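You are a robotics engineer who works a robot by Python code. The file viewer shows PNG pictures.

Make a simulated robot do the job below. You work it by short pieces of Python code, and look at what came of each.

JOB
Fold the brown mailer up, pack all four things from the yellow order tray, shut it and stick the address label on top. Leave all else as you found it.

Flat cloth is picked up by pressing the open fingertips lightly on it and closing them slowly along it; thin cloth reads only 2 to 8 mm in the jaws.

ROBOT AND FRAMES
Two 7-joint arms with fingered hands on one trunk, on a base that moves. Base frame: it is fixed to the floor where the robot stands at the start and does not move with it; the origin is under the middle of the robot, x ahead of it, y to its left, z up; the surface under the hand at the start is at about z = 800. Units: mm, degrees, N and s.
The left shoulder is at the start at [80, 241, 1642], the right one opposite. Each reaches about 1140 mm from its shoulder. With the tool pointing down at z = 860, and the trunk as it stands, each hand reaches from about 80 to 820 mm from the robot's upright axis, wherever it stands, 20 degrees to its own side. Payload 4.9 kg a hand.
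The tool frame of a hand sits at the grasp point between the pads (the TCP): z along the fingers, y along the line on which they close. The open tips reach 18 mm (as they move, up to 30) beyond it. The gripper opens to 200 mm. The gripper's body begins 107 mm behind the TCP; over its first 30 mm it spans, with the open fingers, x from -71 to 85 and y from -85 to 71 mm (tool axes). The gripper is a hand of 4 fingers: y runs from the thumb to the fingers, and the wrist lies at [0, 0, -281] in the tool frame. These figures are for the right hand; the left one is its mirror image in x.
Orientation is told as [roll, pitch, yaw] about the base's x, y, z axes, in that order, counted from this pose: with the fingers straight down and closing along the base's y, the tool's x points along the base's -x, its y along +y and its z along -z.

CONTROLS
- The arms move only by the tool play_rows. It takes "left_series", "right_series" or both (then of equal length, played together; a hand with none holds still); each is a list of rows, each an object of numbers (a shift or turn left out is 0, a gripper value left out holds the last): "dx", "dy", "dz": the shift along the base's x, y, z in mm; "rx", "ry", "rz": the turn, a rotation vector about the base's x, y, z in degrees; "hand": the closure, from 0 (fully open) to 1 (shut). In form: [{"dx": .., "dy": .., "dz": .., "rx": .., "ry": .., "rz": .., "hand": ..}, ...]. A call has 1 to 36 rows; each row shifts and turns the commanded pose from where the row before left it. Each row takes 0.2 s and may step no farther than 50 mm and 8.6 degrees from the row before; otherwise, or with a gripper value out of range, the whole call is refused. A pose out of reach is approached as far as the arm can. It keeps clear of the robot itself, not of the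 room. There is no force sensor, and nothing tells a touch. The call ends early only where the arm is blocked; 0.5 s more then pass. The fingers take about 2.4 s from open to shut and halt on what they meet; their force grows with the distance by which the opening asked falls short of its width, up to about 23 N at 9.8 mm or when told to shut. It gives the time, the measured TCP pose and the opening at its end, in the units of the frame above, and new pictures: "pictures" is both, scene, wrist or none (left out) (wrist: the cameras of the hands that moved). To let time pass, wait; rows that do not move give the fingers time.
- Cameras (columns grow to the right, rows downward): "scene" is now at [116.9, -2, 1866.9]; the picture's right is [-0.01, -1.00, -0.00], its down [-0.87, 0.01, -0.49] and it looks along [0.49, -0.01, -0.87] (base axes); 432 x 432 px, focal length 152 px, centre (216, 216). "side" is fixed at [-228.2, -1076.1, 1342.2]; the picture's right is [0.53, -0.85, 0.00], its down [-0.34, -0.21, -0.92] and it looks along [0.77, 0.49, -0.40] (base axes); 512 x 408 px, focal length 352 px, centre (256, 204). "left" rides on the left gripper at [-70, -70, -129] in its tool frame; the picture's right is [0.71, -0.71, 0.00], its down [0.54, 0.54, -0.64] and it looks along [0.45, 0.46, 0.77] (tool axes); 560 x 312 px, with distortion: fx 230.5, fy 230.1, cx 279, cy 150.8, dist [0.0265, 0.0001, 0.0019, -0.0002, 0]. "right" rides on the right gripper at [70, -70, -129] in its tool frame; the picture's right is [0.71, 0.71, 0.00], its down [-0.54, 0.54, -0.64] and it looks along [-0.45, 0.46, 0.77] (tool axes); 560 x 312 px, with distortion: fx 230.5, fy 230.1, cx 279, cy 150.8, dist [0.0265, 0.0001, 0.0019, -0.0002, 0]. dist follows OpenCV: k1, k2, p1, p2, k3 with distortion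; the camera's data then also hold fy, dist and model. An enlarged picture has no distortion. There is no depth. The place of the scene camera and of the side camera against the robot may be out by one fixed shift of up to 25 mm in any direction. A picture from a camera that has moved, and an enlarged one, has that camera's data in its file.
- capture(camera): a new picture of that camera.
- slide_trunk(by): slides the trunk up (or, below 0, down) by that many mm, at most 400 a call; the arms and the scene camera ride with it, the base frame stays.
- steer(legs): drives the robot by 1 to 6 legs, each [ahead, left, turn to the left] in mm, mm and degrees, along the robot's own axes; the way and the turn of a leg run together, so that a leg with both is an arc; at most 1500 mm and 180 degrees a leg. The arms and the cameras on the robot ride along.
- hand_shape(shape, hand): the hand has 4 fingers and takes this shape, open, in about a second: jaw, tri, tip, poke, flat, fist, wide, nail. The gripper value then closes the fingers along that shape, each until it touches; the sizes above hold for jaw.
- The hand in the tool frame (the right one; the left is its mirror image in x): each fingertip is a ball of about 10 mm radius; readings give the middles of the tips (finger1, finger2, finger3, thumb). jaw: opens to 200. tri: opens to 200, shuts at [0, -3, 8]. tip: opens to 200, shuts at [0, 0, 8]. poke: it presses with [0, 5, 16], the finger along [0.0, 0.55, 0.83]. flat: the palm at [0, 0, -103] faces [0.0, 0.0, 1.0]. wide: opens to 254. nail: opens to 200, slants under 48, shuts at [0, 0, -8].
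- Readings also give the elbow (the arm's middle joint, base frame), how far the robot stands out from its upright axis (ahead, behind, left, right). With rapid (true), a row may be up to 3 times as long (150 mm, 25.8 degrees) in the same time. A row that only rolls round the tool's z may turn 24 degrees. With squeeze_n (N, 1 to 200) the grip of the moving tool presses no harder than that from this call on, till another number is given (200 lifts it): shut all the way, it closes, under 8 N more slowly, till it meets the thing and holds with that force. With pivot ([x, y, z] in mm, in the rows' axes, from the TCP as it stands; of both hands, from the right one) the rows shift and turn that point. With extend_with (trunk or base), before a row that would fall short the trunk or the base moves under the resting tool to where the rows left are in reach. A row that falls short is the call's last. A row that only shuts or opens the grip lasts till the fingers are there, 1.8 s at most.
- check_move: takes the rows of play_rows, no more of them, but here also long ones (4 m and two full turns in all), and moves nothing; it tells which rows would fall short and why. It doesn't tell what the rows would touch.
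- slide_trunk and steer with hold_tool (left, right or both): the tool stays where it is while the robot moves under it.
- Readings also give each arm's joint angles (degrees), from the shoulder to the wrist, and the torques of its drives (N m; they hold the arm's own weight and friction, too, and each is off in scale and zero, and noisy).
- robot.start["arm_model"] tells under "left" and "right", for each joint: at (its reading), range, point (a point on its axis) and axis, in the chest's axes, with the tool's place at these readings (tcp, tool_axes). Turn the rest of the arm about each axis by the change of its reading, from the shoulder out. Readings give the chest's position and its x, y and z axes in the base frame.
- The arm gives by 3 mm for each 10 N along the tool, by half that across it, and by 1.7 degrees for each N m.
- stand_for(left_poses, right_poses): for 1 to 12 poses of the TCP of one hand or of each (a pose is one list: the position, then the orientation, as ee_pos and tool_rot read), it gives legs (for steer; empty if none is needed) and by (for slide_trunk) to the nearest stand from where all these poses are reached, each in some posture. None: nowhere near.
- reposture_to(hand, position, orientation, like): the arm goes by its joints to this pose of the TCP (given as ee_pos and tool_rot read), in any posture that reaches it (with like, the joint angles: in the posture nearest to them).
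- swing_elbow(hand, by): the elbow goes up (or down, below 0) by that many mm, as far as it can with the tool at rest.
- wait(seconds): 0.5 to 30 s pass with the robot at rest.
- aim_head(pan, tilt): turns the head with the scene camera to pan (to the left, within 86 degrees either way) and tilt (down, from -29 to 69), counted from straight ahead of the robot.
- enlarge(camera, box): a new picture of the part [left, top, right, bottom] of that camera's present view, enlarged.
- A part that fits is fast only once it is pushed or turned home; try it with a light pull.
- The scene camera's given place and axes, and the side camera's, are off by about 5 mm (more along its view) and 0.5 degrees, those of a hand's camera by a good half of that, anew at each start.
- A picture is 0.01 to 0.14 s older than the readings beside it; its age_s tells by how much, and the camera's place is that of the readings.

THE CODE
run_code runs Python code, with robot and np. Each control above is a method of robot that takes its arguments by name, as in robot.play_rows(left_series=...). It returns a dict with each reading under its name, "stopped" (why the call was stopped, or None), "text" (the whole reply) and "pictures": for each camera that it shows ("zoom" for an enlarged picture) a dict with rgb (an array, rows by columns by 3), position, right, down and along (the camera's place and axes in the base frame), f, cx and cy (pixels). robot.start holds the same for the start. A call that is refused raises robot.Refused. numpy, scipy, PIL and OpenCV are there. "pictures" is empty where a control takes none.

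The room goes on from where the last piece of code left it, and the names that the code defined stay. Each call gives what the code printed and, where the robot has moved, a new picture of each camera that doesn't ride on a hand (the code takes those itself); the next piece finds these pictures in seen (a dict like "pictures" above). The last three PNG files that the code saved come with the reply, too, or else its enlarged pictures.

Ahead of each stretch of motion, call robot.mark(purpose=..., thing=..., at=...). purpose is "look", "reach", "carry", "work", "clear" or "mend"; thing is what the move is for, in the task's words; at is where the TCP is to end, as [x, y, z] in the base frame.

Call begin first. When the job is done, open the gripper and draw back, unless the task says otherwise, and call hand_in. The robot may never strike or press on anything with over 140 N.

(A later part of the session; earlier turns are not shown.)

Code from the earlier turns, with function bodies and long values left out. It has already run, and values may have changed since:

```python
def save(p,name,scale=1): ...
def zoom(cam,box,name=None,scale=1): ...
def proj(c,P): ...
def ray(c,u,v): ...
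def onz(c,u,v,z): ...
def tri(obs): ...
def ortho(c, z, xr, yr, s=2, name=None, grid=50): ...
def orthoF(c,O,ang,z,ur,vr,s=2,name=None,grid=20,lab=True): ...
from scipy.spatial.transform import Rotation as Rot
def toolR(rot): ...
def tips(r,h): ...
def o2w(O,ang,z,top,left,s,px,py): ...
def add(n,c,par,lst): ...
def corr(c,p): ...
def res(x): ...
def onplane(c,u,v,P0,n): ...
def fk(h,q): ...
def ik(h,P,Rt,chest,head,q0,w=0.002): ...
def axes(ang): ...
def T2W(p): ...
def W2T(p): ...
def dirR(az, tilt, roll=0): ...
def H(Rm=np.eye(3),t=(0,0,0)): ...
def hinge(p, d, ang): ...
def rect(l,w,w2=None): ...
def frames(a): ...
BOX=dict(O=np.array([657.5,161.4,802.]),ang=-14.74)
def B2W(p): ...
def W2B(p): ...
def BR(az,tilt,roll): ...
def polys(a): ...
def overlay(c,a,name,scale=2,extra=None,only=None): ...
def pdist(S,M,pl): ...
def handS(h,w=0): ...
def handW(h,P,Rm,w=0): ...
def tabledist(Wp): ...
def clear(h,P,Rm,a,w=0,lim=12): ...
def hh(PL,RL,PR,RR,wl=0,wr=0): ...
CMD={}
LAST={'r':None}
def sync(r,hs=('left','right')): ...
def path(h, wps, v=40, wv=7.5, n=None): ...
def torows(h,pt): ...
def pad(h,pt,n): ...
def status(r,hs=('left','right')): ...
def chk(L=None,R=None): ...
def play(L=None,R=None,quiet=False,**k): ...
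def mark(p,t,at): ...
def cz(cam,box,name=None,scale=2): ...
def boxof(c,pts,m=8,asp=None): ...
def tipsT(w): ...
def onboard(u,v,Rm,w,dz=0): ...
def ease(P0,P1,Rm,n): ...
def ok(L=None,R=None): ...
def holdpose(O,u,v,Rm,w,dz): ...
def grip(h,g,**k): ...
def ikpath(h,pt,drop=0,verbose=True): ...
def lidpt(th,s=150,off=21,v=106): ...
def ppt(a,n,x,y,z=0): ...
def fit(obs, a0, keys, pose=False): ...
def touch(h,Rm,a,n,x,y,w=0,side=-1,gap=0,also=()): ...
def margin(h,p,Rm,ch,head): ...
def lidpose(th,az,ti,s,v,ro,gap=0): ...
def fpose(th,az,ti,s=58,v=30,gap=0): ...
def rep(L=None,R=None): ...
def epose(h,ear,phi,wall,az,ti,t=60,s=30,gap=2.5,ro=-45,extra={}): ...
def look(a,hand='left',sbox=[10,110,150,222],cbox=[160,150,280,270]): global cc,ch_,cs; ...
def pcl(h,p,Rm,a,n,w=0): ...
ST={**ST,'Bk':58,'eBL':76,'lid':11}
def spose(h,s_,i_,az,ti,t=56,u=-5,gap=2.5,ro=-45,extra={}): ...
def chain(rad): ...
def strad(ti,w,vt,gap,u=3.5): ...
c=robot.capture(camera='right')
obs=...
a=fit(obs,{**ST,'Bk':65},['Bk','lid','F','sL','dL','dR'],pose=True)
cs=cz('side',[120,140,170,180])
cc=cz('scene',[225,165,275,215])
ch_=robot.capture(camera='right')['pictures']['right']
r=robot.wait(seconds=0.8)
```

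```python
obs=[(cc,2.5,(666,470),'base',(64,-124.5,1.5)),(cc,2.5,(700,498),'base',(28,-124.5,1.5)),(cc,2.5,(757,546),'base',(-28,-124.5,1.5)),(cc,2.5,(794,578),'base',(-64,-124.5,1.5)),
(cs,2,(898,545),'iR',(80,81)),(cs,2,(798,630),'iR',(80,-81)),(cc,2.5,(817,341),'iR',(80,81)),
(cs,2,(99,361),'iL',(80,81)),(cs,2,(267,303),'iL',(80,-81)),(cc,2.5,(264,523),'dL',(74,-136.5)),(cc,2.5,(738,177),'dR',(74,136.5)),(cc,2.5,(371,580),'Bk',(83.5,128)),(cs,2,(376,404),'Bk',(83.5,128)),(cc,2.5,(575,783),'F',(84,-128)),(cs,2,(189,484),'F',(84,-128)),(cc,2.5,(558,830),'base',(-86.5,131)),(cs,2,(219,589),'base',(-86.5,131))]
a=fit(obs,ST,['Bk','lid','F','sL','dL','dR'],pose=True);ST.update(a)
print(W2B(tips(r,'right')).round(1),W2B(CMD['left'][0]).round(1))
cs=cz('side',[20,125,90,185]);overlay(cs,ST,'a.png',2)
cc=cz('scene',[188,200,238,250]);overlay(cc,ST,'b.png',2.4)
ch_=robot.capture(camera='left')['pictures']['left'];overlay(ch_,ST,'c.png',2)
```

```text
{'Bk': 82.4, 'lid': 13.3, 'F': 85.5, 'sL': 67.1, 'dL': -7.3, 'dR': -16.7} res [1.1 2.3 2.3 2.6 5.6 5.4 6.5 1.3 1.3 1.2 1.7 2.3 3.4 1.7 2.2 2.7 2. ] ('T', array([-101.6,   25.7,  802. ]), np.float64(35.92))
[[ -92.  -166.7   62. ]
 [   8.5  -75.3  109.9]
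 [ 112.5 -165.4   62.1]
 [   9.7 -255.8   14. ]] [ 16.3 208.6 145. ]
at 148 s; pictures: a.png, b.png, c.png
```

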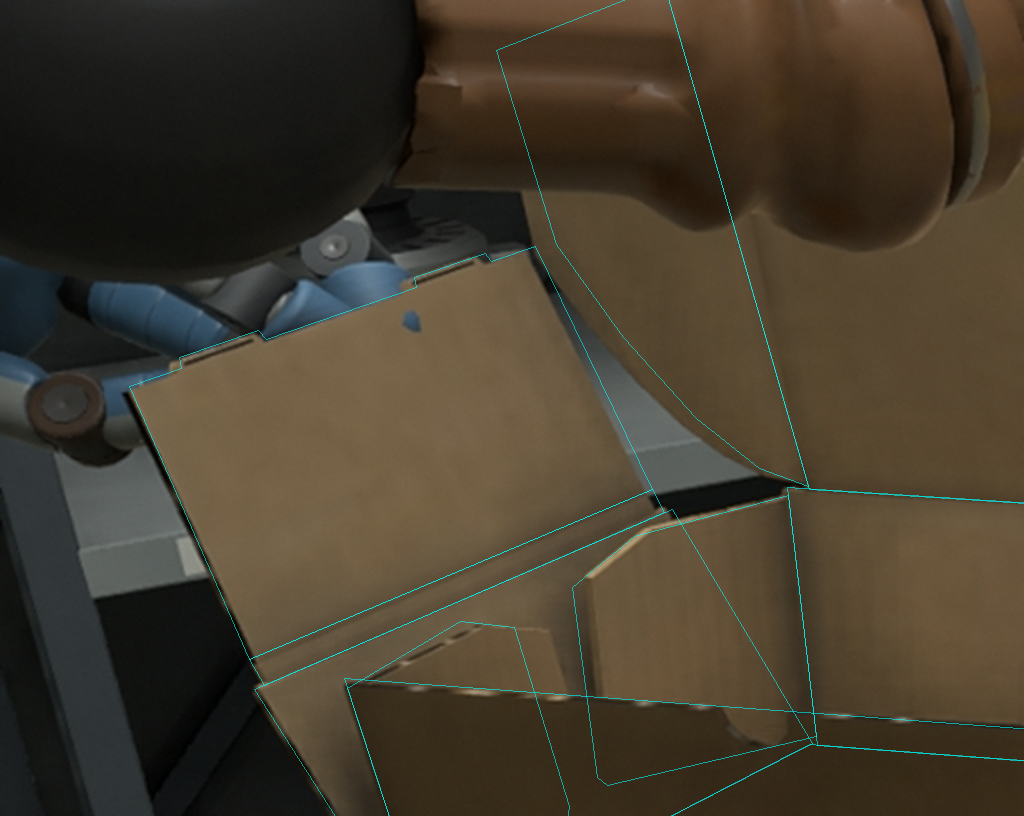

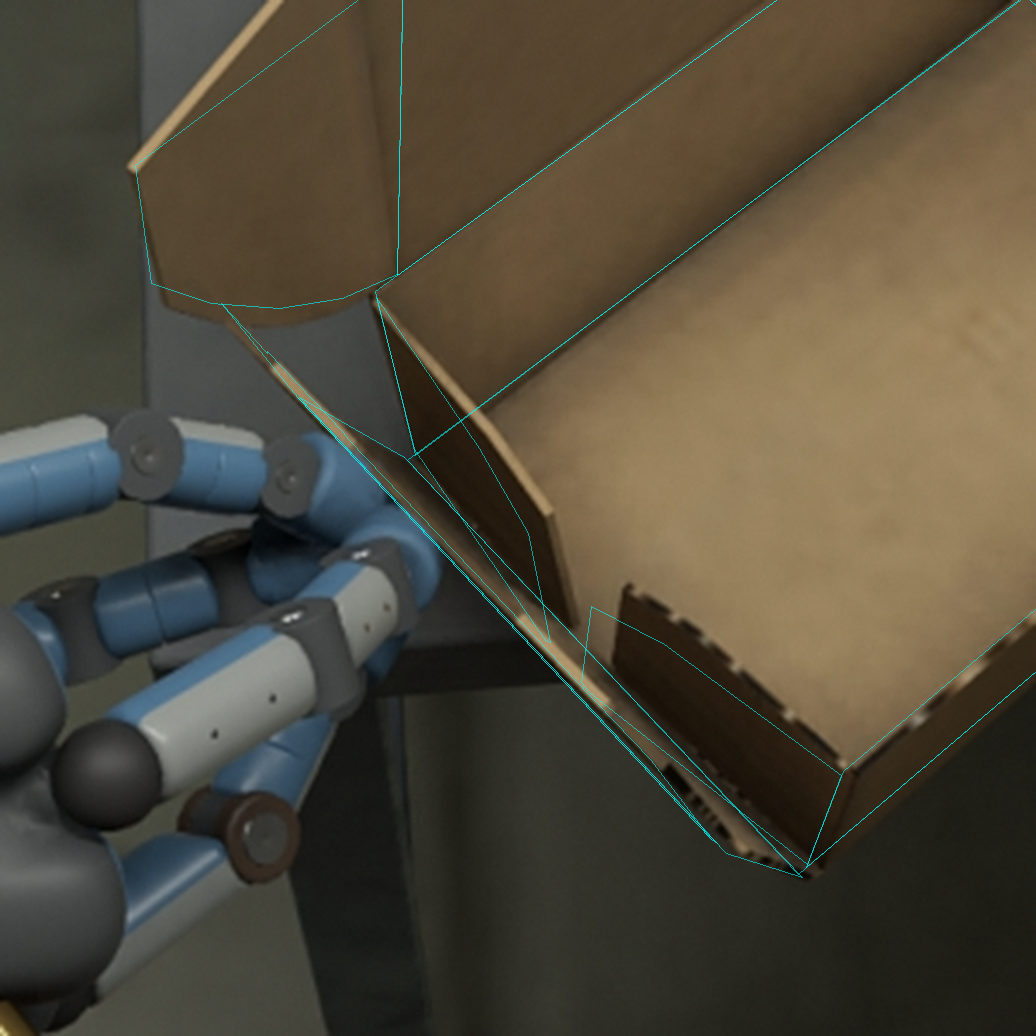

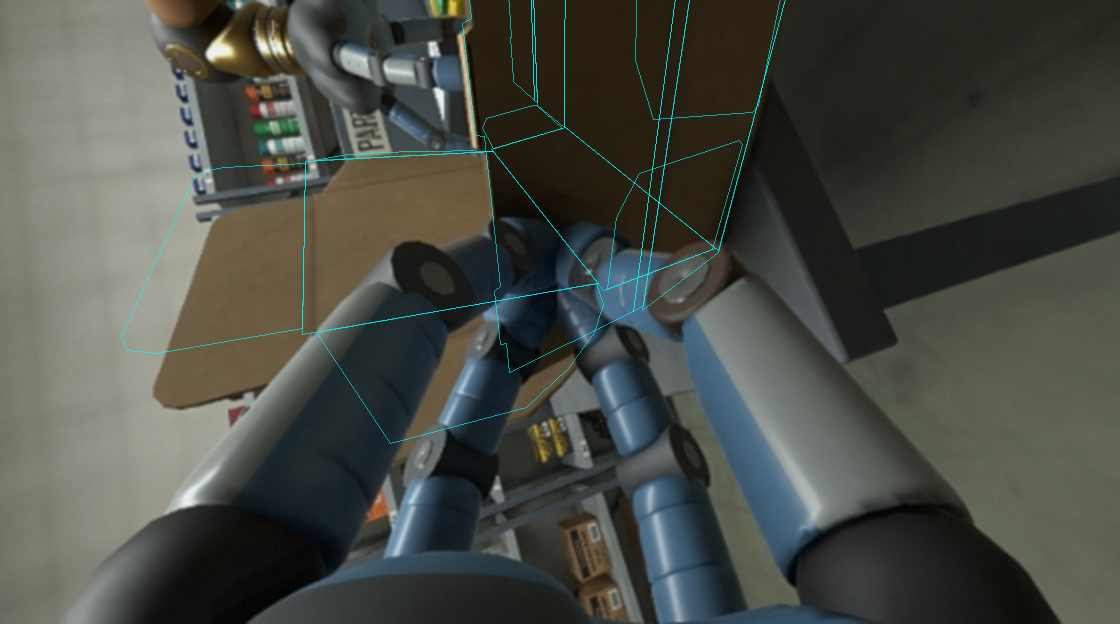

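```python
cs0=cz('side',[10,90,190,234]);cc0=cz('scene',[165,150,285,270])
obs2=[((cs0 if o[0]['rgb'].shape[0]!=o[0]['rgb'].shape[1] else cc0),)+o[1:] for o in obs]
obs2+=[(cc0,2.5,(357,415),'dL',(0,-163)),(cc0,2.5,(664,201),'dR',(0,163)),(cc,2.4,(225,325),'iL',(80,-81))]
ST.update(dL=5,dR=0)
a=fit(obs2,ST,['Bk','lid','F','sL'],pose=True);ST.update(a)
def rollpose(h,s_,i_,ti,w,t=52,u=-3,gap=0,rt=12.5):
    n='L' if h=='left' else 'R';sg=1 if h=='left' else -1
    a={**ST,'s'+n:s_,'i'+n:i_};M=frames(a)['i'+n][0]
    c=(M@np.array([t,-sg*u,-(1.5+rt+gap),1]))[:3]
    Rm=BR(-90*sg,ti,-90*sg-45*sg)
    tp=tipsT(w)@Rm.T@axes(BOX['ang']);up=np.array([0,-sg*np.cos(np.radians(ti)),np.sin(np.radians(ti))])
    k=np.argsort(-(tp@up))[:2]
    return B2W(c-tp[k].mean(0)),Rm,a
KS=[(78,9,64,20),(89,14,57,45),(90,35,45,70),(90,60,30,84),(90,85,16,84),(90,110,6,84),(90,130,0,80)]
RP=[rollpose('left',*k) for k in KS]
print(W2B(CMD['left'][0]).round(), np.degrees(Rot.from_matrix(RP[0][1]@CMD['left'][1].T).magnitude()))
for k,e in zip(KS,RP): print(k,W2B(e[0]).round(),clear('left',e[0],e[1],{**e[2],'eFL':90,'eBL':90},k[3],lim=12),round(hh(e[0],e[1],*CMD['right'],k[3],184)))
pL=path('left',[(e[0],e[1],round(1-k[3]/200,3)) for k,e in zip(KS,RP)],v=16,wv=6)
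print(len(pL),ok(L=pL));ikpath('left',pL[::2])
```

```text
{'Bk': 80.6, 'lid': 7.9, 'F': 86.5, 'sL': 67.1} res [0.8 2.3 2.3 2.6 5.1 5.5 7.8 2.1 2.2 1.1 3.  2.7 3.4 1.2 2.2 1.3 2.8 1.8
 1.1 3.6] ('T', array([-102.4,   25.3,  802. ]), np.float64(36.3))
[ 19. 208. 145.] 4.071705101859732
(78, 9, 64, 20) [ -3. 179. 130.] iL/tip:3 225
(89, 14, 57, 45) [ -3. 153. 128.] iL/tip:2 194
(90, 35, 45, 70) [ -3. 138. 123.] iL/tip:2 171
(90, 60, 30, 84) [ -3. 125. 115.] sL/tip:12 tL/tip:12 iL/tip:2 149
(90, 85, 16, 84) [ -3. 113. 103.] eBL/tip:7 eFL/tip:7 sL/tip:4 tL/tip:4 iL/tip:3 133
(90, 110, 6, 84) [ -3. 108.  86.] eBL/tip:4 eFL/tip:4 sL/tip:1 tL/tip:4 iL/tip:2 120
(90, 130, 0, 80) [ -3. 110.  70.] eBL/tip:6 eFL/tip:6 sL/tip:3 sL/fing:10 tL/tip:8 tL/fing:10 iL/tip:2 114
14 True
[  7. 198. 137.] [-24. -34.  13. 131.  54. -48.  -7.] 0.0
[ -4. 172. 129.] [-23. -30.   8. 132.  43. -51.   1.] 0.0
[ -3. 146. 127.] [-23. -23.   5. 133.  29. -64.  13.] 0.0
[ -3. 134. 121.] [-25. -15.   3. 132.  19. -80.  20.] 0.0
[ -3. 124. 115.] [-27.  -6.   1. 129.  12. -95.  25.] 0.0
[ -3. 114. 105.] [ -28.    2.   -1.  122.    6. -107.   27.] 0.0
[ -3. 108.  85.] [  29.   19.  -71.  113.   20. -112.   47.] 0.1
at 148 s; pictures: scene, side, 323_zoom.png, 324_zoom.png
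```

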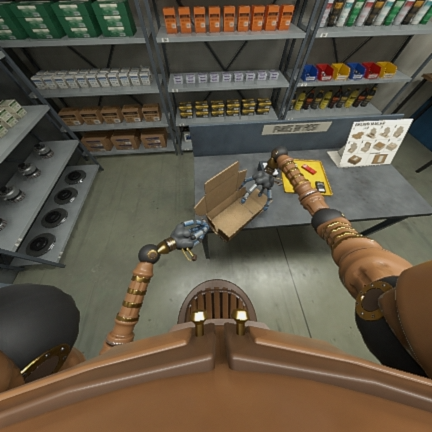

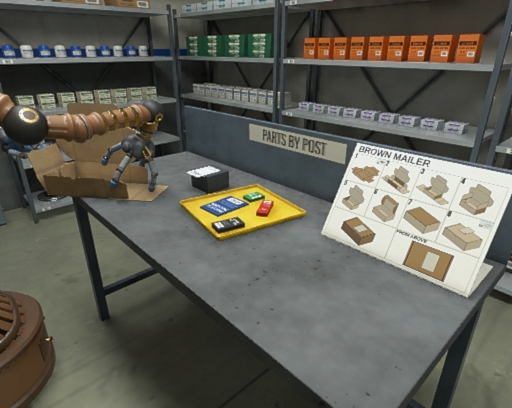

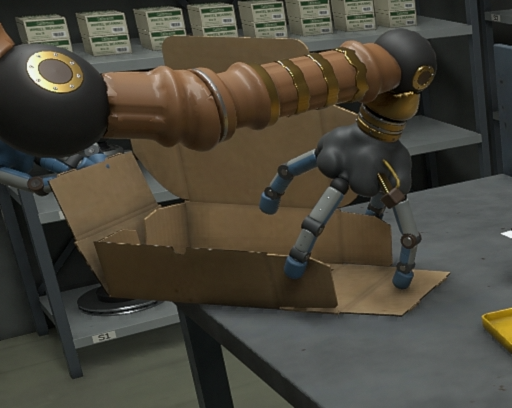

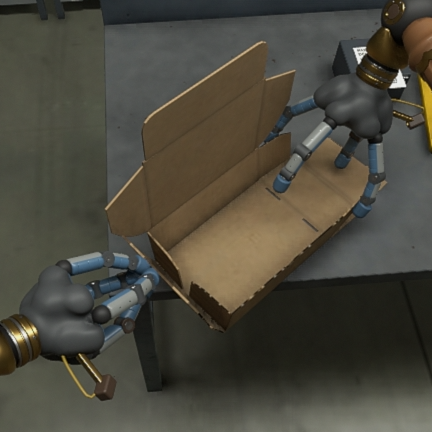

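```python
def RU(h,ti,tu):
    sg=1 if h=='left' else -1;A=axes(BOX['ang'])
    return A@Rot.from_rotvec([0,-np.radians(tu),0]).as_matrix()@A.T@BR(-90*sg,ti,-90*sg-45*sg)
def rollpose(h,s_,i_,ti,w,tu=0,t=52,u=-3,gap=0,rt=12.5):
    n='L' if h=='left' else 'R';sg=1 if h=='left' else -1
    a={**ST,'s'+n:s_,'i'+n:i_};M=frames(a)['i'+n][0];N=-M[:3,2]
    c=(M@np.array([t,-sg*u,-(1.5+rt+gap),1]))[:3]
    Rm=RU(h,ti,tu)
    tp=tipsT(w)@Rm.T@axes(BOX['ang']);up=np.array([0,-sg*np.cos(np.radians(ti)),np.sin(np.radians(ti))])
    k=np.argsort(-(tp@up))[:2];m=tp[k].mean(0)
    return B2W(c-m-N*((tp[k]-m)@N).min()),Rm,a
KS=[(78,9,64,20,0),(89,14,57,45,2),(90,35,45,70,5),(90,60,30,84,9),(90,85,16,84,13),(90,110,6,84,16),(90,130,0,80,18)]
RP=[rollpose('left',*k) for k in KS]
for k,e in zip(KS,RP): print(k,W2B(e[0]).round(),(axes(BOX['ang']).T@e[1][:,2]).round(2),clear('left',e[0],e[1],{**e[2],'eFL':90,'eBL':90},k[3],lim=12),round(hh(e[0],e[1],*CMD['right'],k[3],184)))
pL=path('left',[(e[0],e[1],round(1-k[3]/200,3)) for k,e in zip(KS,RP)],v=16,wv=6)
print(len(pL),ok(L=pL));ikpath('left',pL[1::2]+[(B2W(np.array([-3,128,42.])),RP[-1][1])])
```

```text
(78, 9, 64, 20, 0) [ -3. 179. 130.] [ 0.   -0.9  -0.44] iL/tip:3 225
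(89, 14, 57, 45, 2) [ -2. 153. 128.] [ 0.02 -0.84 -0.54] iL/tip:3 194
(90, 35, 45, 70, 5) [ -2. 140. 124.] [ 0.06 -0.71 -0.7 ] iL/tip:3 173
(90, 60, 30, 84, 9) [ -1. 127. 120.] [ 0.14 -0.5  -0.86] iL/tip:3 153
(90, 85, 16, 84, 13) [ -2. 113. 112.] [ 0.22 -0.28 -0.94] eFL/tip:8 sL/tip:5 tL/tip:5 iL/tip:2 135
(90, 110, 6, 84, 16) [ -4. 105.  94.] [ 0.27 -0.1  -0.96] eBL/tip:5 eFL/tip:1 sL/tip:-2 sL/fing:10 tL/tip:1 tL/fing:10 iL/tip:3 119
(90, 130, 0, 80, 18) [ -5. 105.  76.] [ 0.31  0.   -0.95] eBL/tip:1 eFL/tip:1 eFL/fing:7 sL/tip:-2 sL/fing:4 tL/tip:-2 tL/fing:4 iL/tip:3 iL/fing:12 107
15 True
[  0. 187. 131.] [-23. -33.  11. 131.  50. -48.  -4.] 0.0
[ -3. 157. 129.] [-22. -27.   6. 132.  35. -55.   6.] 0.0
[ -2. 143. 125.] [-23. -21.   2. 133.  20. -68.  15.] 0.0
[ -1. 133. 122.] [-25. -14.  -1. 133.   9. -82.  21.] 0.0
[ -1. 124. 118.] [-28.  -7.  -4. 130.  -1. -95.  25.] 0.0
[ -3. 113. 111.] [ -31.    1.   -6.  123.   -9. -106.   27.] 0.0
[ -4. 105.  92.] [ -51.    6.   10.  114.  -18. -112.   27.] 0.1
[ -3. 128.  42.] [ -51.    4.   10.  110.  -20. -110.   29.] 0.0
at 148 s; pictures: scene, side
```

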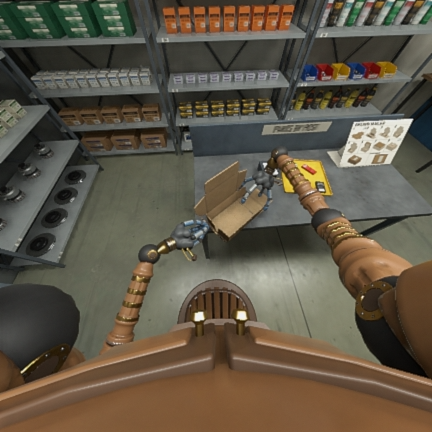

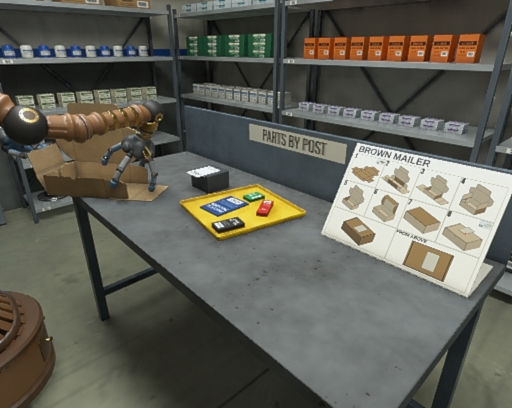

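```python
KS=[(78,9,64,20,0,52,8),(89,14,57,45,3,52,5),(90,35,46,70,6,52,5),(90,60,33,86,11,51,5),(90,85,21,90,16,50,5),(90,110,11,92,20,48,5),(90,130,5,92,22,48,5)]
RP=[rollpose('left',*k) for k in KS]
for k,e in zip(KS,RP): print(k,W2B(e[0]).round(),clear('left',e[0],e[1],{**e[2],'eFL':90,'eBL':90},k[3],lim=14))
ikpath('left',[e[:2] for e in RP[3:]])
Pr,Rr=CMD['right'];dn=np.array([0,0,-6.5])
pR=[(Pr+dn*0.6,Rr,None),(Pr+dn,Rr,None)]
pL=[(CMD['left'][0],CMD['left'][1],None)]+path('left',[(e[0],e[1],round(1-k[3]/200,3)) for k,e in zip(KS[:4],RP[:4])],v=15,wv=6)
print(len(pL),ok(L=pL,R=pR))
mark('work','left inner wall of the mailer',pL[-1][0])
r=play(L=pL,R=pR);print(W2B(tips(r,'right')).round(1))
ST.update(sL=90,iL=60,eFL=90,eBL=90)
look(ST,'left',[10,90,190,234],[165,150,285,270])
```

```text
(78, 9, 64, 20, 0, 52, 8) [  8. 179. 130.] iL/tip:2 iL/fing:13
(89, 14, 57, 45, 3, 52, 5) [  6. 153. 128.] iL/tip:3
(90, 35, 46, 70, 6, 52, 5) [  7. 140. 124.] iL/tip:2
(90, 60, 33, 86, 11, 51, 5) [  8. 129. 118.] sL/tip:13 tL/tip:13 iL/tip:3
(90, 85, 21, 90, 16, 50, 5) [  7. 117. 110.] eFL/tip:11 sL/tip:8 tL/tip:8 iL/tip:3
(90, 110, 11, 92, 20, 48, 5) [  5. 111.  95.] eBL/tip:11 eFL/tip:8 sL/tip:5 tL/tip:10 iL/tip:3
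(90, 130, 5, 92, 22, 48, 5) [  3. 111.  78.] eBL/tip:10 eFL/tip:10 sL/tip:7 tL/tip:7 iL/tip:3
[  8. 129. 118.] [-33. -11.   3. 131.   3. -86.  23.] 0.0
[  7. 117. 110.] [-36.  -4.  -0. 126. -10. -98.  25.] 0.0
[  5. 111.  95.] [ -39.    2.   -3.  119.  -18. -106.   27.] 0.0
[  3. 111.  78.] [ -40.    4.   -4.  113.  -22. -109.   29.] 0.0
10 True
left B [  8.3 127.6 119.1] err [ 0.7 -1.1  1.1] rot 0.3 w 90.0 q [-26.9, -11.5, -2.4, 132.2, 2.1, -86.2, 21.7] tq [0.49, 5.89, -0.74, 9.49, 0.6, 1.11, 0.29] 
   tips [[-62.6, 0.5, 6.9], [0.5, 53.7, 7.4], [51.9, -0.2, 8.6], [-0.3, -52.6, 7.8]]
right B [   8.4 -172.1   65.7] err [-1.1 -1.2  6.6] rot 1.2 w 185.6 q [38.2, 46.8, -61.9, 66.7, 65.0, -103.0, -110.7] tq [-0.92, 27.4, 4.78, 7.1, 1.06, -0.18, -0.08] 
   tips [[103.1, -0.7, 8.1], [0.3, 101.7, 8.1], [-101.7, 0.6, 9.3], [-0.2, -102.7, 8.4]]
t 150.1 stopped None
[[ -94.7 -169.1   58.3]
 [   8.1  -77.8  104.5]
 [ 110.1 -167.3   57.5]
 [   8.6 -259.9   11.7]]
at 150 s; pictures: scene, side, a.png, b.png, c.png
```

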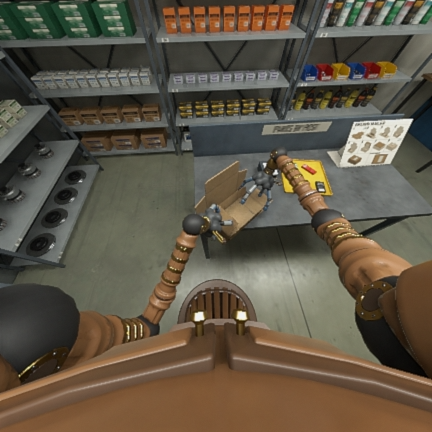

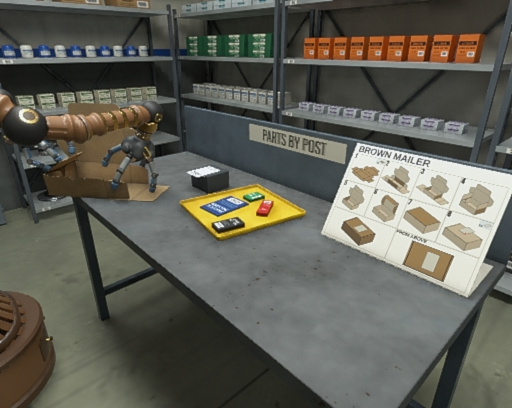

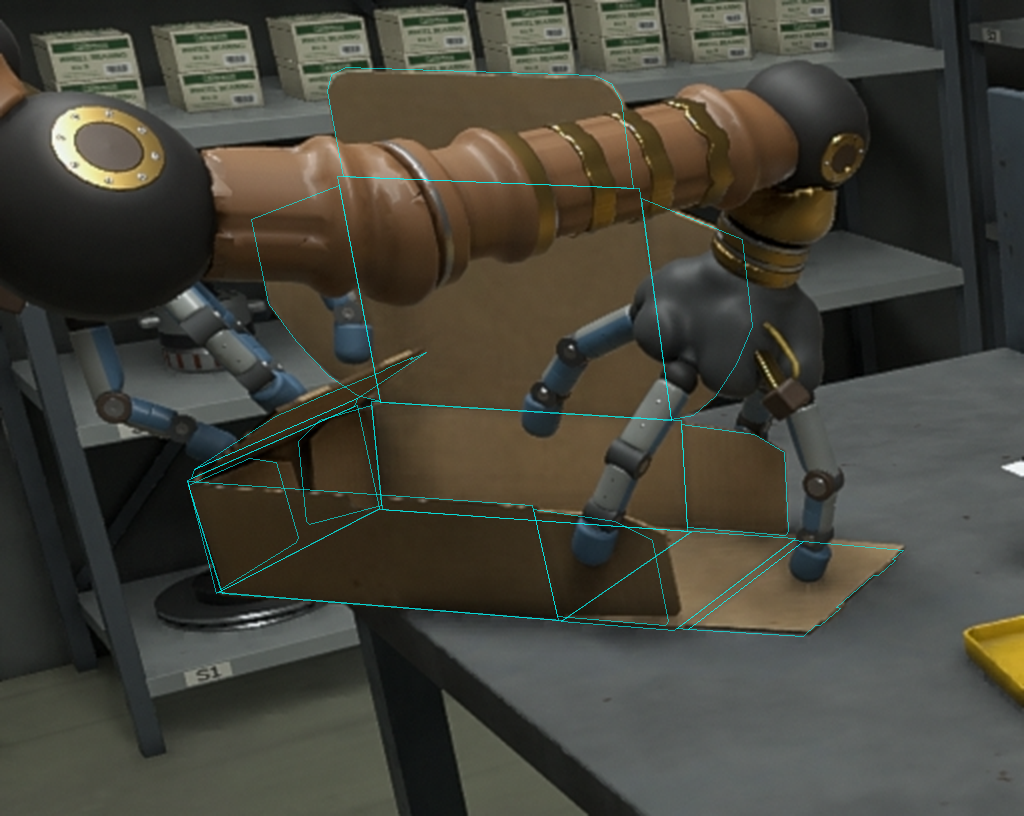

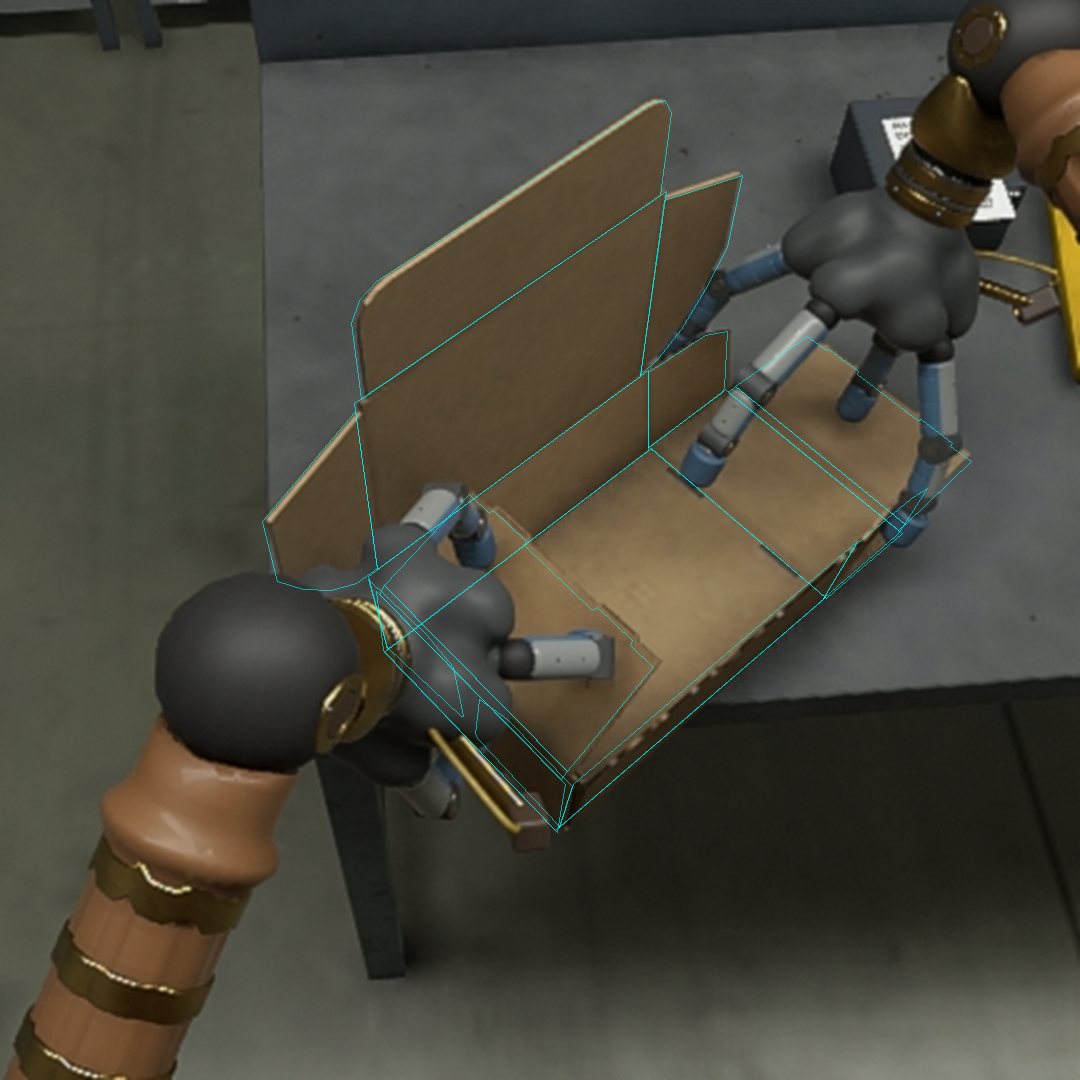

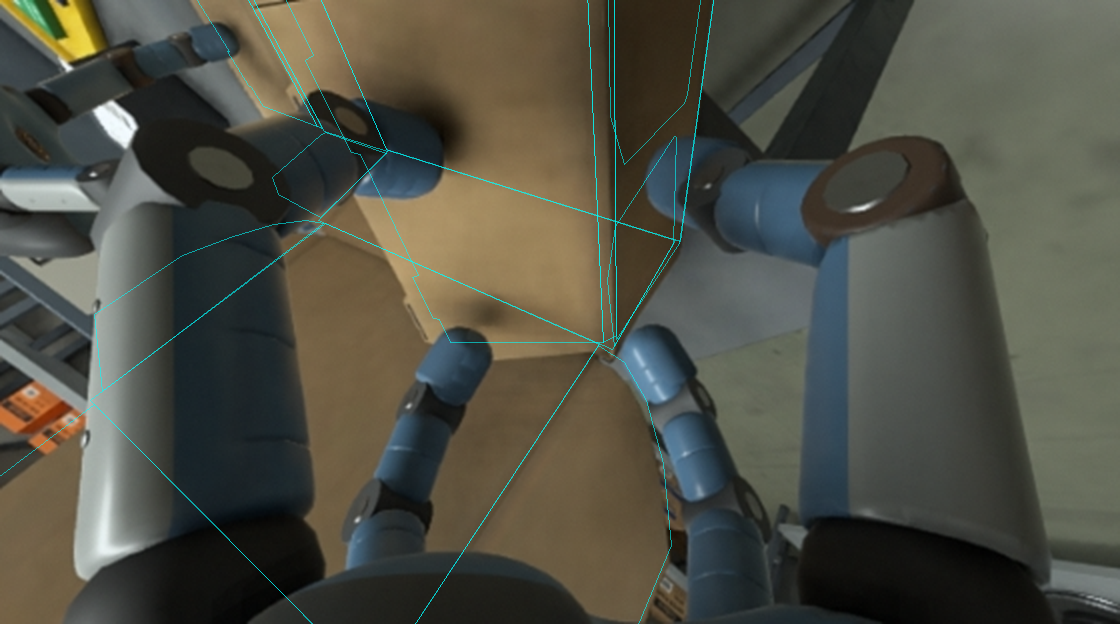

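```python
c1=cz('side',[35,140,95,200]);overlay(c1,None,'a.png',2.4)
ch_=robot.capture(camera='right')['pictures']['right'];overlay(ch_,ST,'c.png',2)
c2=cz('right',[310,90,460,230]);overlay(c2,None,'b.png',2)
```

```text
at 150 s; pictures: a.png, c.png, b.png
```

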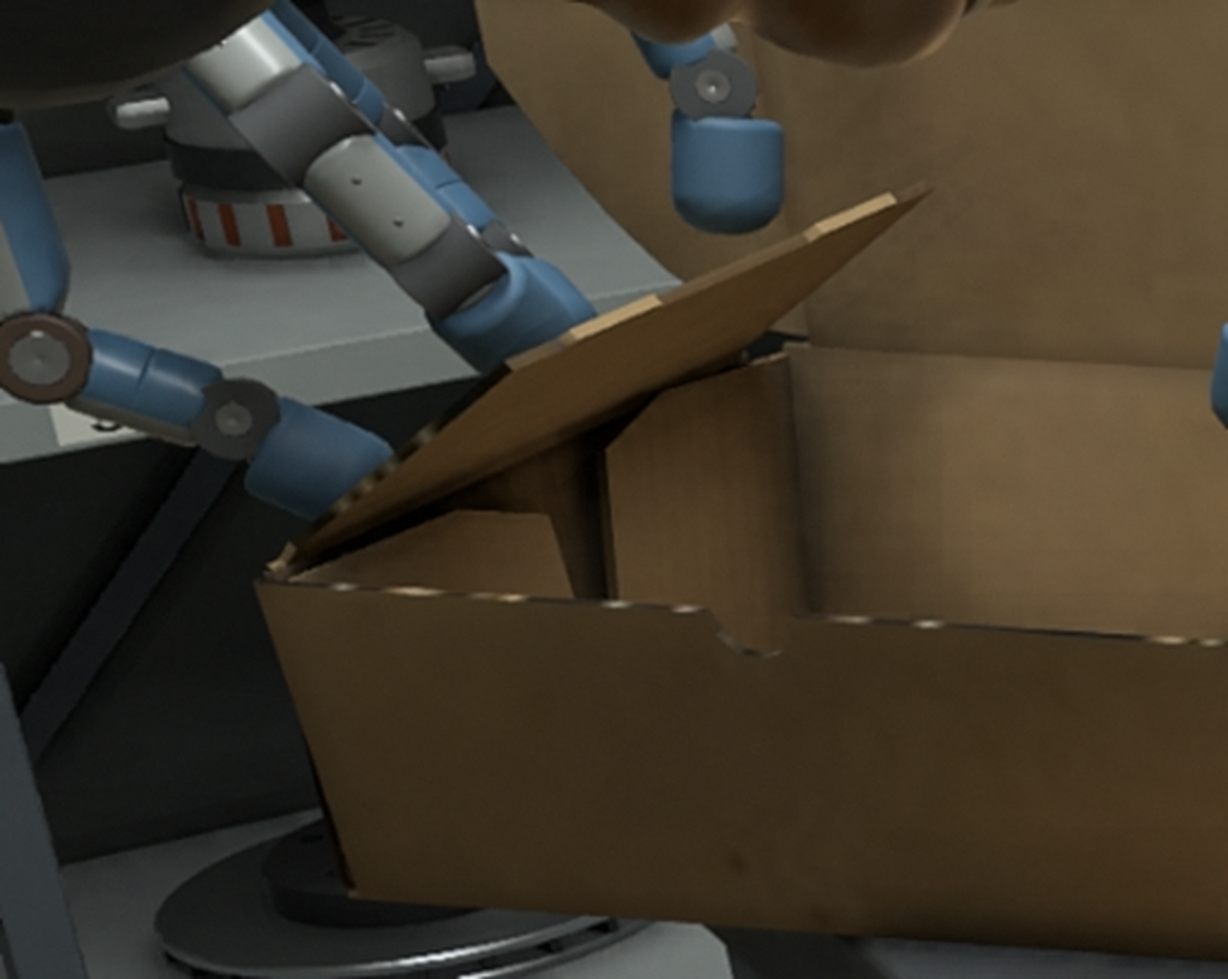

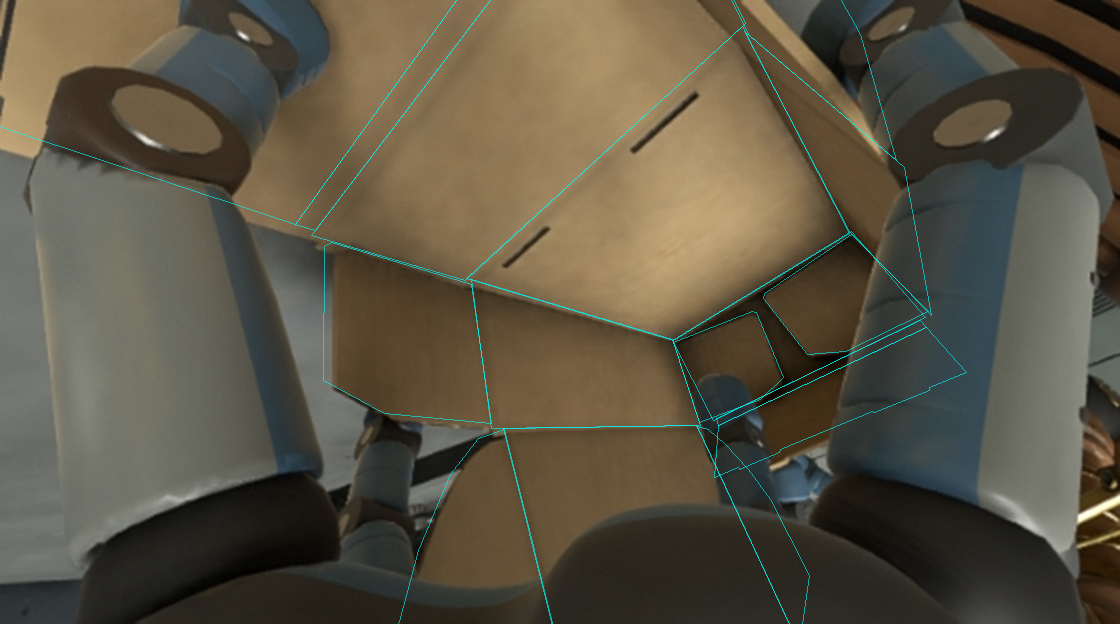

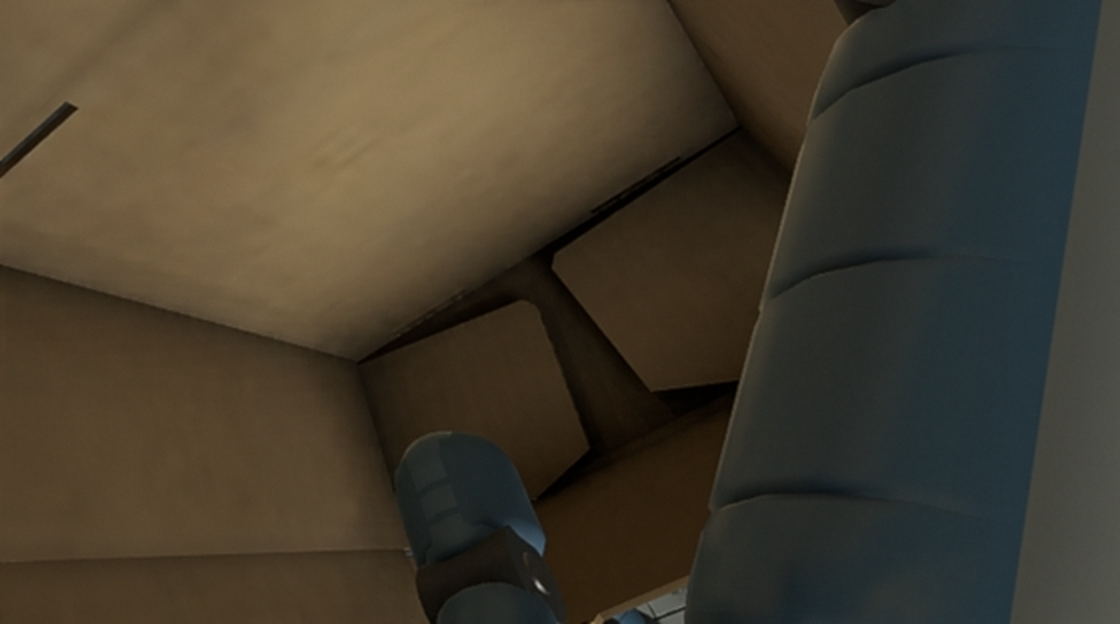

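```python
Pr,Rr=CMD['right'];du=axes(BOX['ang'])@np.array([-2.5,0,0])
pR=[(Pr+du*0.5,Rr,round(1-181/254,3)),(Pr+du,Rr,None)]
pL=[(CMD['left'][0],CMD['left'][1],None)]+path('left',[(e[0],e[1],round(1-k[3]/200,3)) for k,e in zip(KS[4:],RP[4:])],v=10,wv=5)
print(len(pL),ok(L=pL,R=pR))
mark('work','left inner wall of the mailer',pL[-1][0])
r=play(L=pL,R=pR);print(W2B(tips(r,'right')).round(1),W2B(tips(r,'left')).round(1))
ST.update(sL=90,iL=130,Bk=84)
look(ST,'right',[10,90,190,234],[165,150,285,270])
```

```text
8 True
left B [  2.5 111.2  78.4] err [-0.8  0.4  0.8] rot 0.3 w 90.7 q [-33.9, 4.1, -10.2, 114.2, -21.6, -109.2, 29.6] tq [1.39, 9.75, 0.56, 9.08, -0.39, 0.21, 0.2] 
   tips [[-54.7, 1.9, 8.1], [0.0, 56.2, 7.3], [56.1, 0.0, 7.7], [0.0, -54.8, 7.5]]
right B [   6.7 -169.8   66. ] err [-0.3  1.1  6.9] rot 0.8 w 181.9 q [38.4, 46.6, -61.9, 66.9, 65.1, -103.2, -110.8] tq [-0.36, 28.28, 5.42, 7.06, 0.4, 0.25, -0.09] 
   tips [[100.2, 0.9, 8.1], [0.0, 99.7, 7.6], [-100.8, 0.4, 8.8], [-0.6, -100.4, 7.8]]
t 152.2 stopped None
[[ -93.5 -165.4   59.2]
 [   6.7  -77.8  105. ]
 [ 107.5 -165.4   58.4]
 [   7.4 -255.5   13. ]] [[-30.5  70.7  60.3]
 [ 40.8  70.9  89.6]
 [ 43.6 150.   82.7]
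 [-29.4 149.2  54. ]]
at 152 s; pictures: scene, side, a.png, b.png, c.png
```

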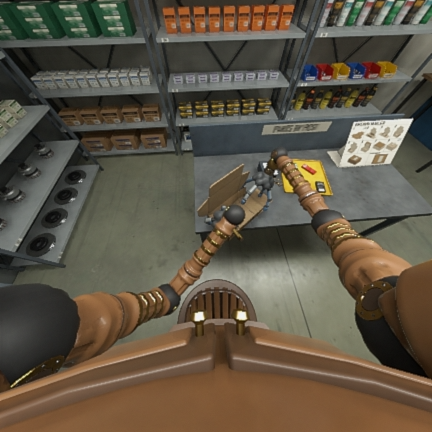

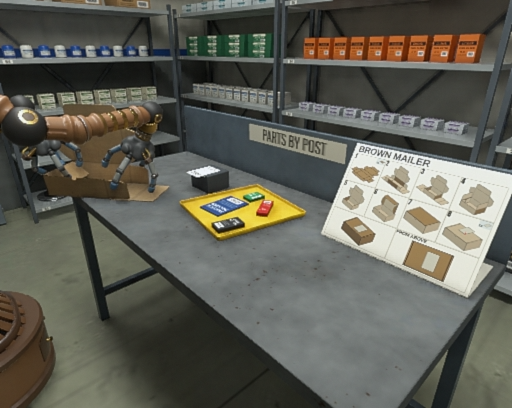

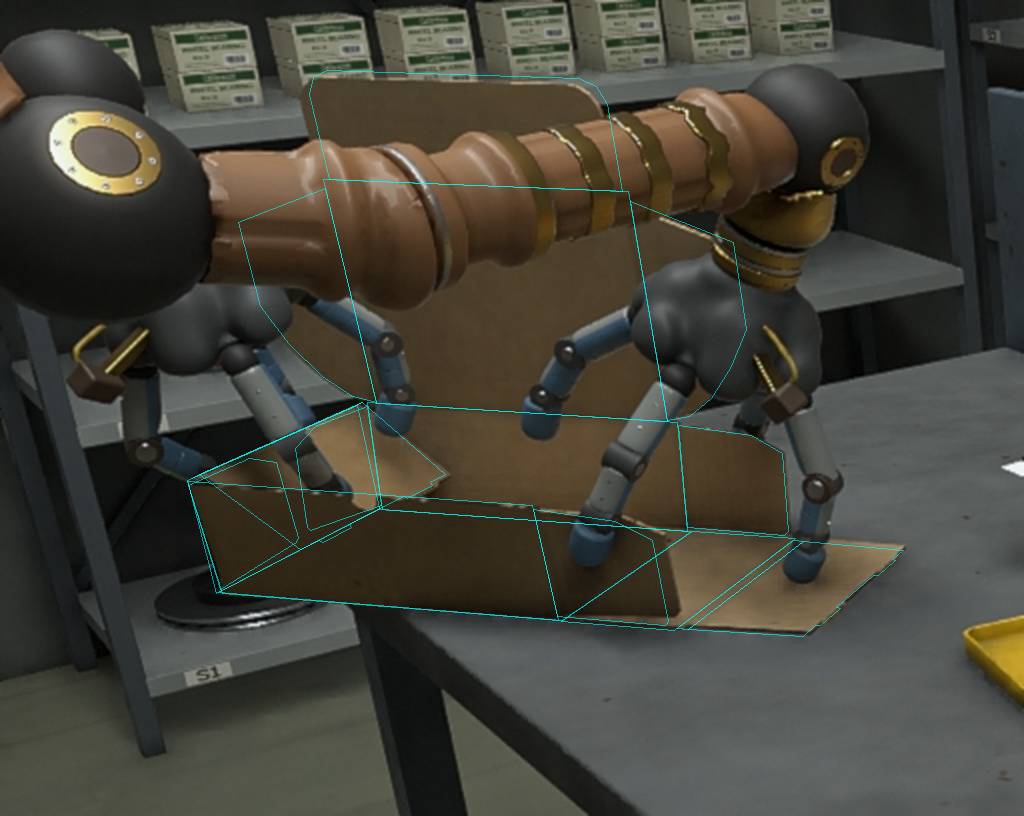

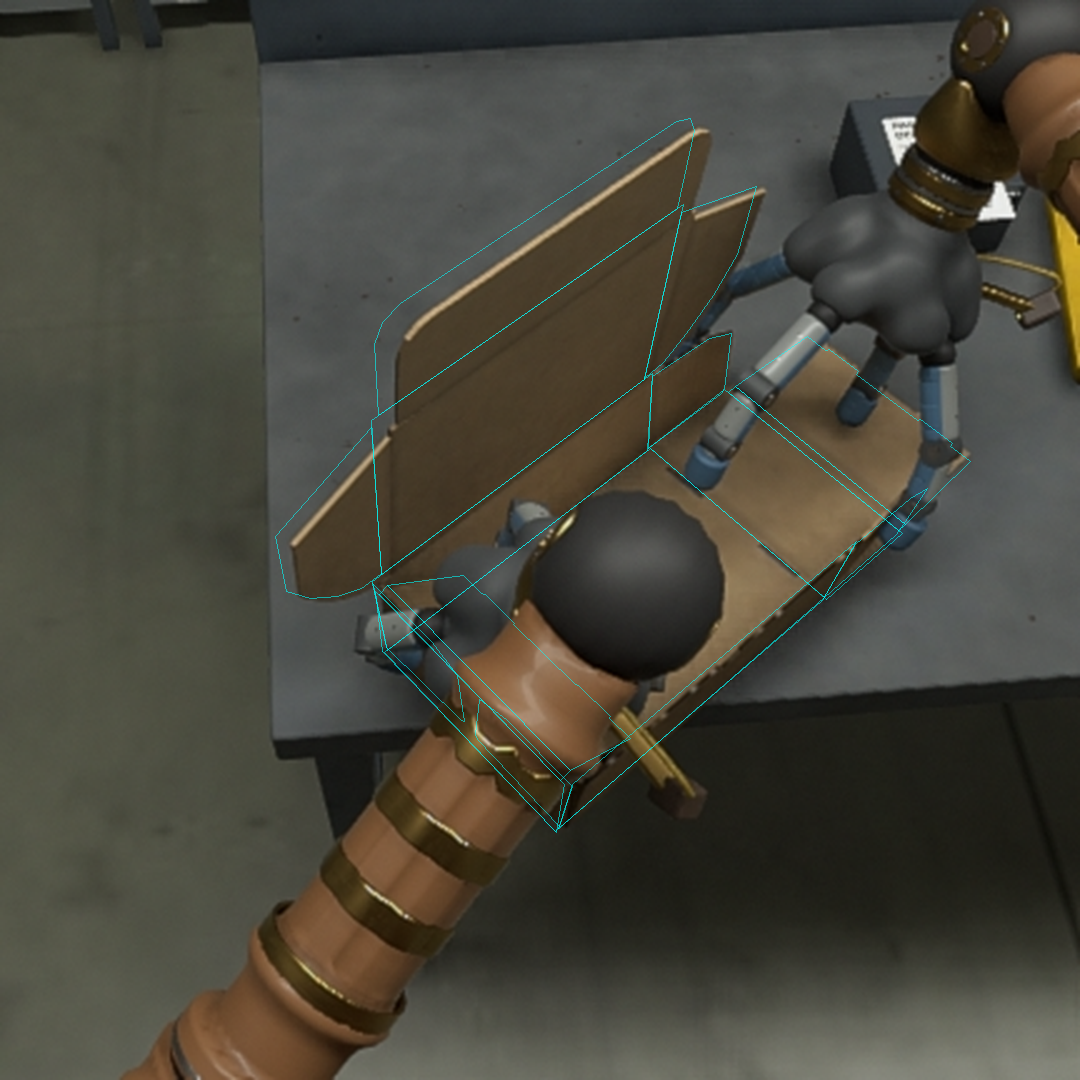

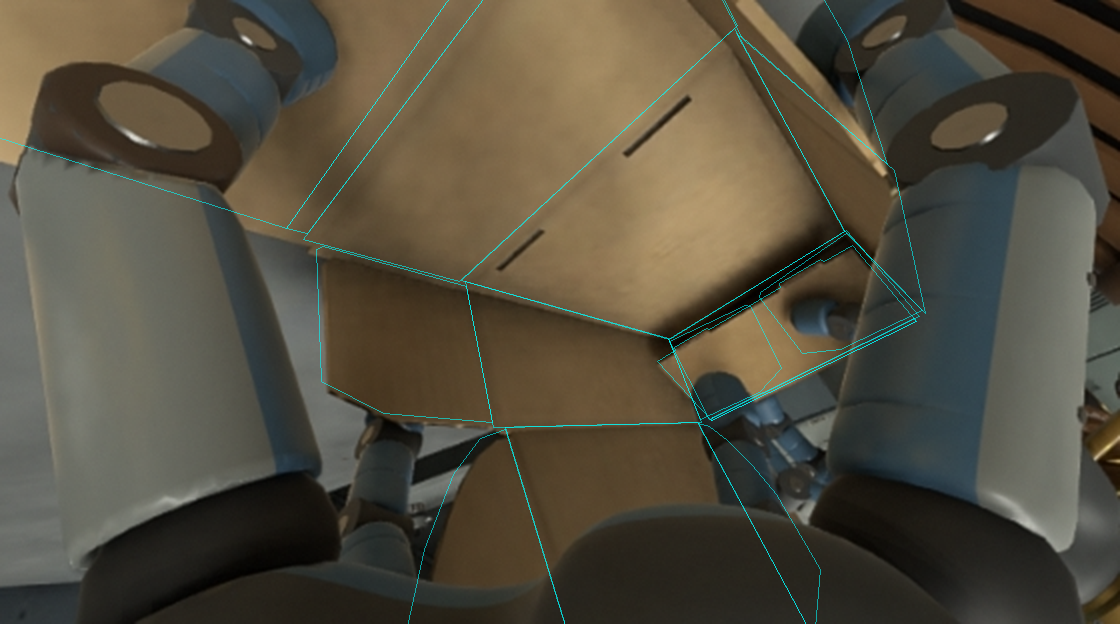

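```python
KS2=[(90,145,2,70,22,50,3),(90,160,0,55,22,49,1),(90,172,0,41,22,47,0)]
RP2=[rollpose('left',*k) for k in KS2]
for k,e in zip(KS2,RP2): print(k,W2B(e[0]).round(),clear('left',e[0],e[1],e[2],k[3],lim=14))
Pf=B2W(np.array([-2,127.5,46.]));print(clear('left',Pf,RP2[-1][1],{**ST,'iL':180},30,lim=14))
pL=path('left',[(e[0],e[1],None) for e in RP2]+[(Pf,RP2[-1][1])],v=6,wv=5)
vv=[W2B(p[0])[1] for p in pL];ws=np.interp(vv,[111]+[W2B(e[0])[1] for e in RP2]+[127.5],[92,70,55,41,28])
pL=[(p[0],p[1],round(1-w/200,3)) for p,w in zip(pL,ws)]
for p in pL: print(W2B(p[0]).round(),round(200*(1-p[2])))
print(ok(L=pL))
mark('work','left inner wall of the mailer',Pf)
r=play(L=pL,squeeze_n=20) if False else play(L=pL)
r=grip('left',1.0,squeeze_n=22);print(W2B(tips(r,'left')).round(1))
ST.update(iL=180,Bk=88,F=88)
c1=cz('side',[35,140,95,200]);overlay(c1,None,'a.png',2)
ch_=robot.capture(camera='left')['pictures']['left'];overlay(ch_,ST,'c.png',2)
c2=cz('right',[310,90,460,230]);overlay(c2,ST,'b.png',2)
```

```text
(90, 145, 2, 70, 22, 50, 3) [  0. 110.  61.] F/fing:6 eBL/tip:2 eBL/fing:11 eFL/tip:2 eFL/fing:9 sL/tip:-1 sL/fing:6 tL/tip:3 tL/fing:8 iL/tip:2
(90, 160, 0, 55, 22, 49, 1) [ -2. 117.  50.] F/fing:6 eBL/tip:4 eBL/fing:11 eFL/tip:4 eFL/fing:11 sL/tip:1 sL/fing:8 tL/tip:10 tL/fing:9 iL/tip:2
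(90, 172, 0, 41, 22, 47, 0) [ -3. 123.  45.] F/fing:7 eBL/tip:5 eBL/fing:14 eFL/tip:5 eFL/fing:14 sL/tip:2 sL/fing:11 tL/fing:13 iL/tip:2 iL/fing:13
F/fing:10 eBL/tip:6 eFL/tip:6 sL/tip:3 sL/fing:12 tL/fing:14 iL/tip:2 iL/fing:11
[  2. 110.  72.] 92
[  2. 109.  67.] 92
[  1. 110.  62.] 92
[ -0. 111.  57.] 67
[ -1. 115.  52.] 59
[ -2. 118.  48.] 52
[ -3. 122.  45.] 42
[ -2. 128.  46.] 28
True
left B [ -3.3 126.2  46.7] err [-1.3 -1.3  0.7] rot 0.4 w 46.6 q [-34.3, 3.6, -10.7, 110.3, -22.7, -110.0, 31.3] tq [1.97, 9.02, 1.57, 9.59, -1.13, -0.67, 0.25] 
   tips [[-31.6, 1.6, 5.6], [-0.9, 24.9, 4.9], [22.0, -1.0, 4.3], [-0.8, -25.1, 3.9]]
t 154.2 stopped None
left B [ -2.3 128.7  46.7] err [-0.3  1.2  0.7] rot 0.4 w 37.6 q [-34.3, 3.5, -10.7, 110.3, -22.8, -110.2, 31.2] tq [0.74, 11.52, 0.35, 10.45, -0.83, 0.48, 0.27] 
   tips [[-17.2, 1.5, 1.2], [-2.2, 14.8, 0.6], [14.1, -2.7, 1.1], [-0.2, -15.7, 1.6]]
t 155.5 stopped None
[[-12.2 115.5  41.4]
 [  6.1 116.6  49.4]
 [  5.7 140.5  48.8]
 [-12.  139.7  41. ]]
at 155 s; pictures: scene, side, a.png, c.png, b.png
```

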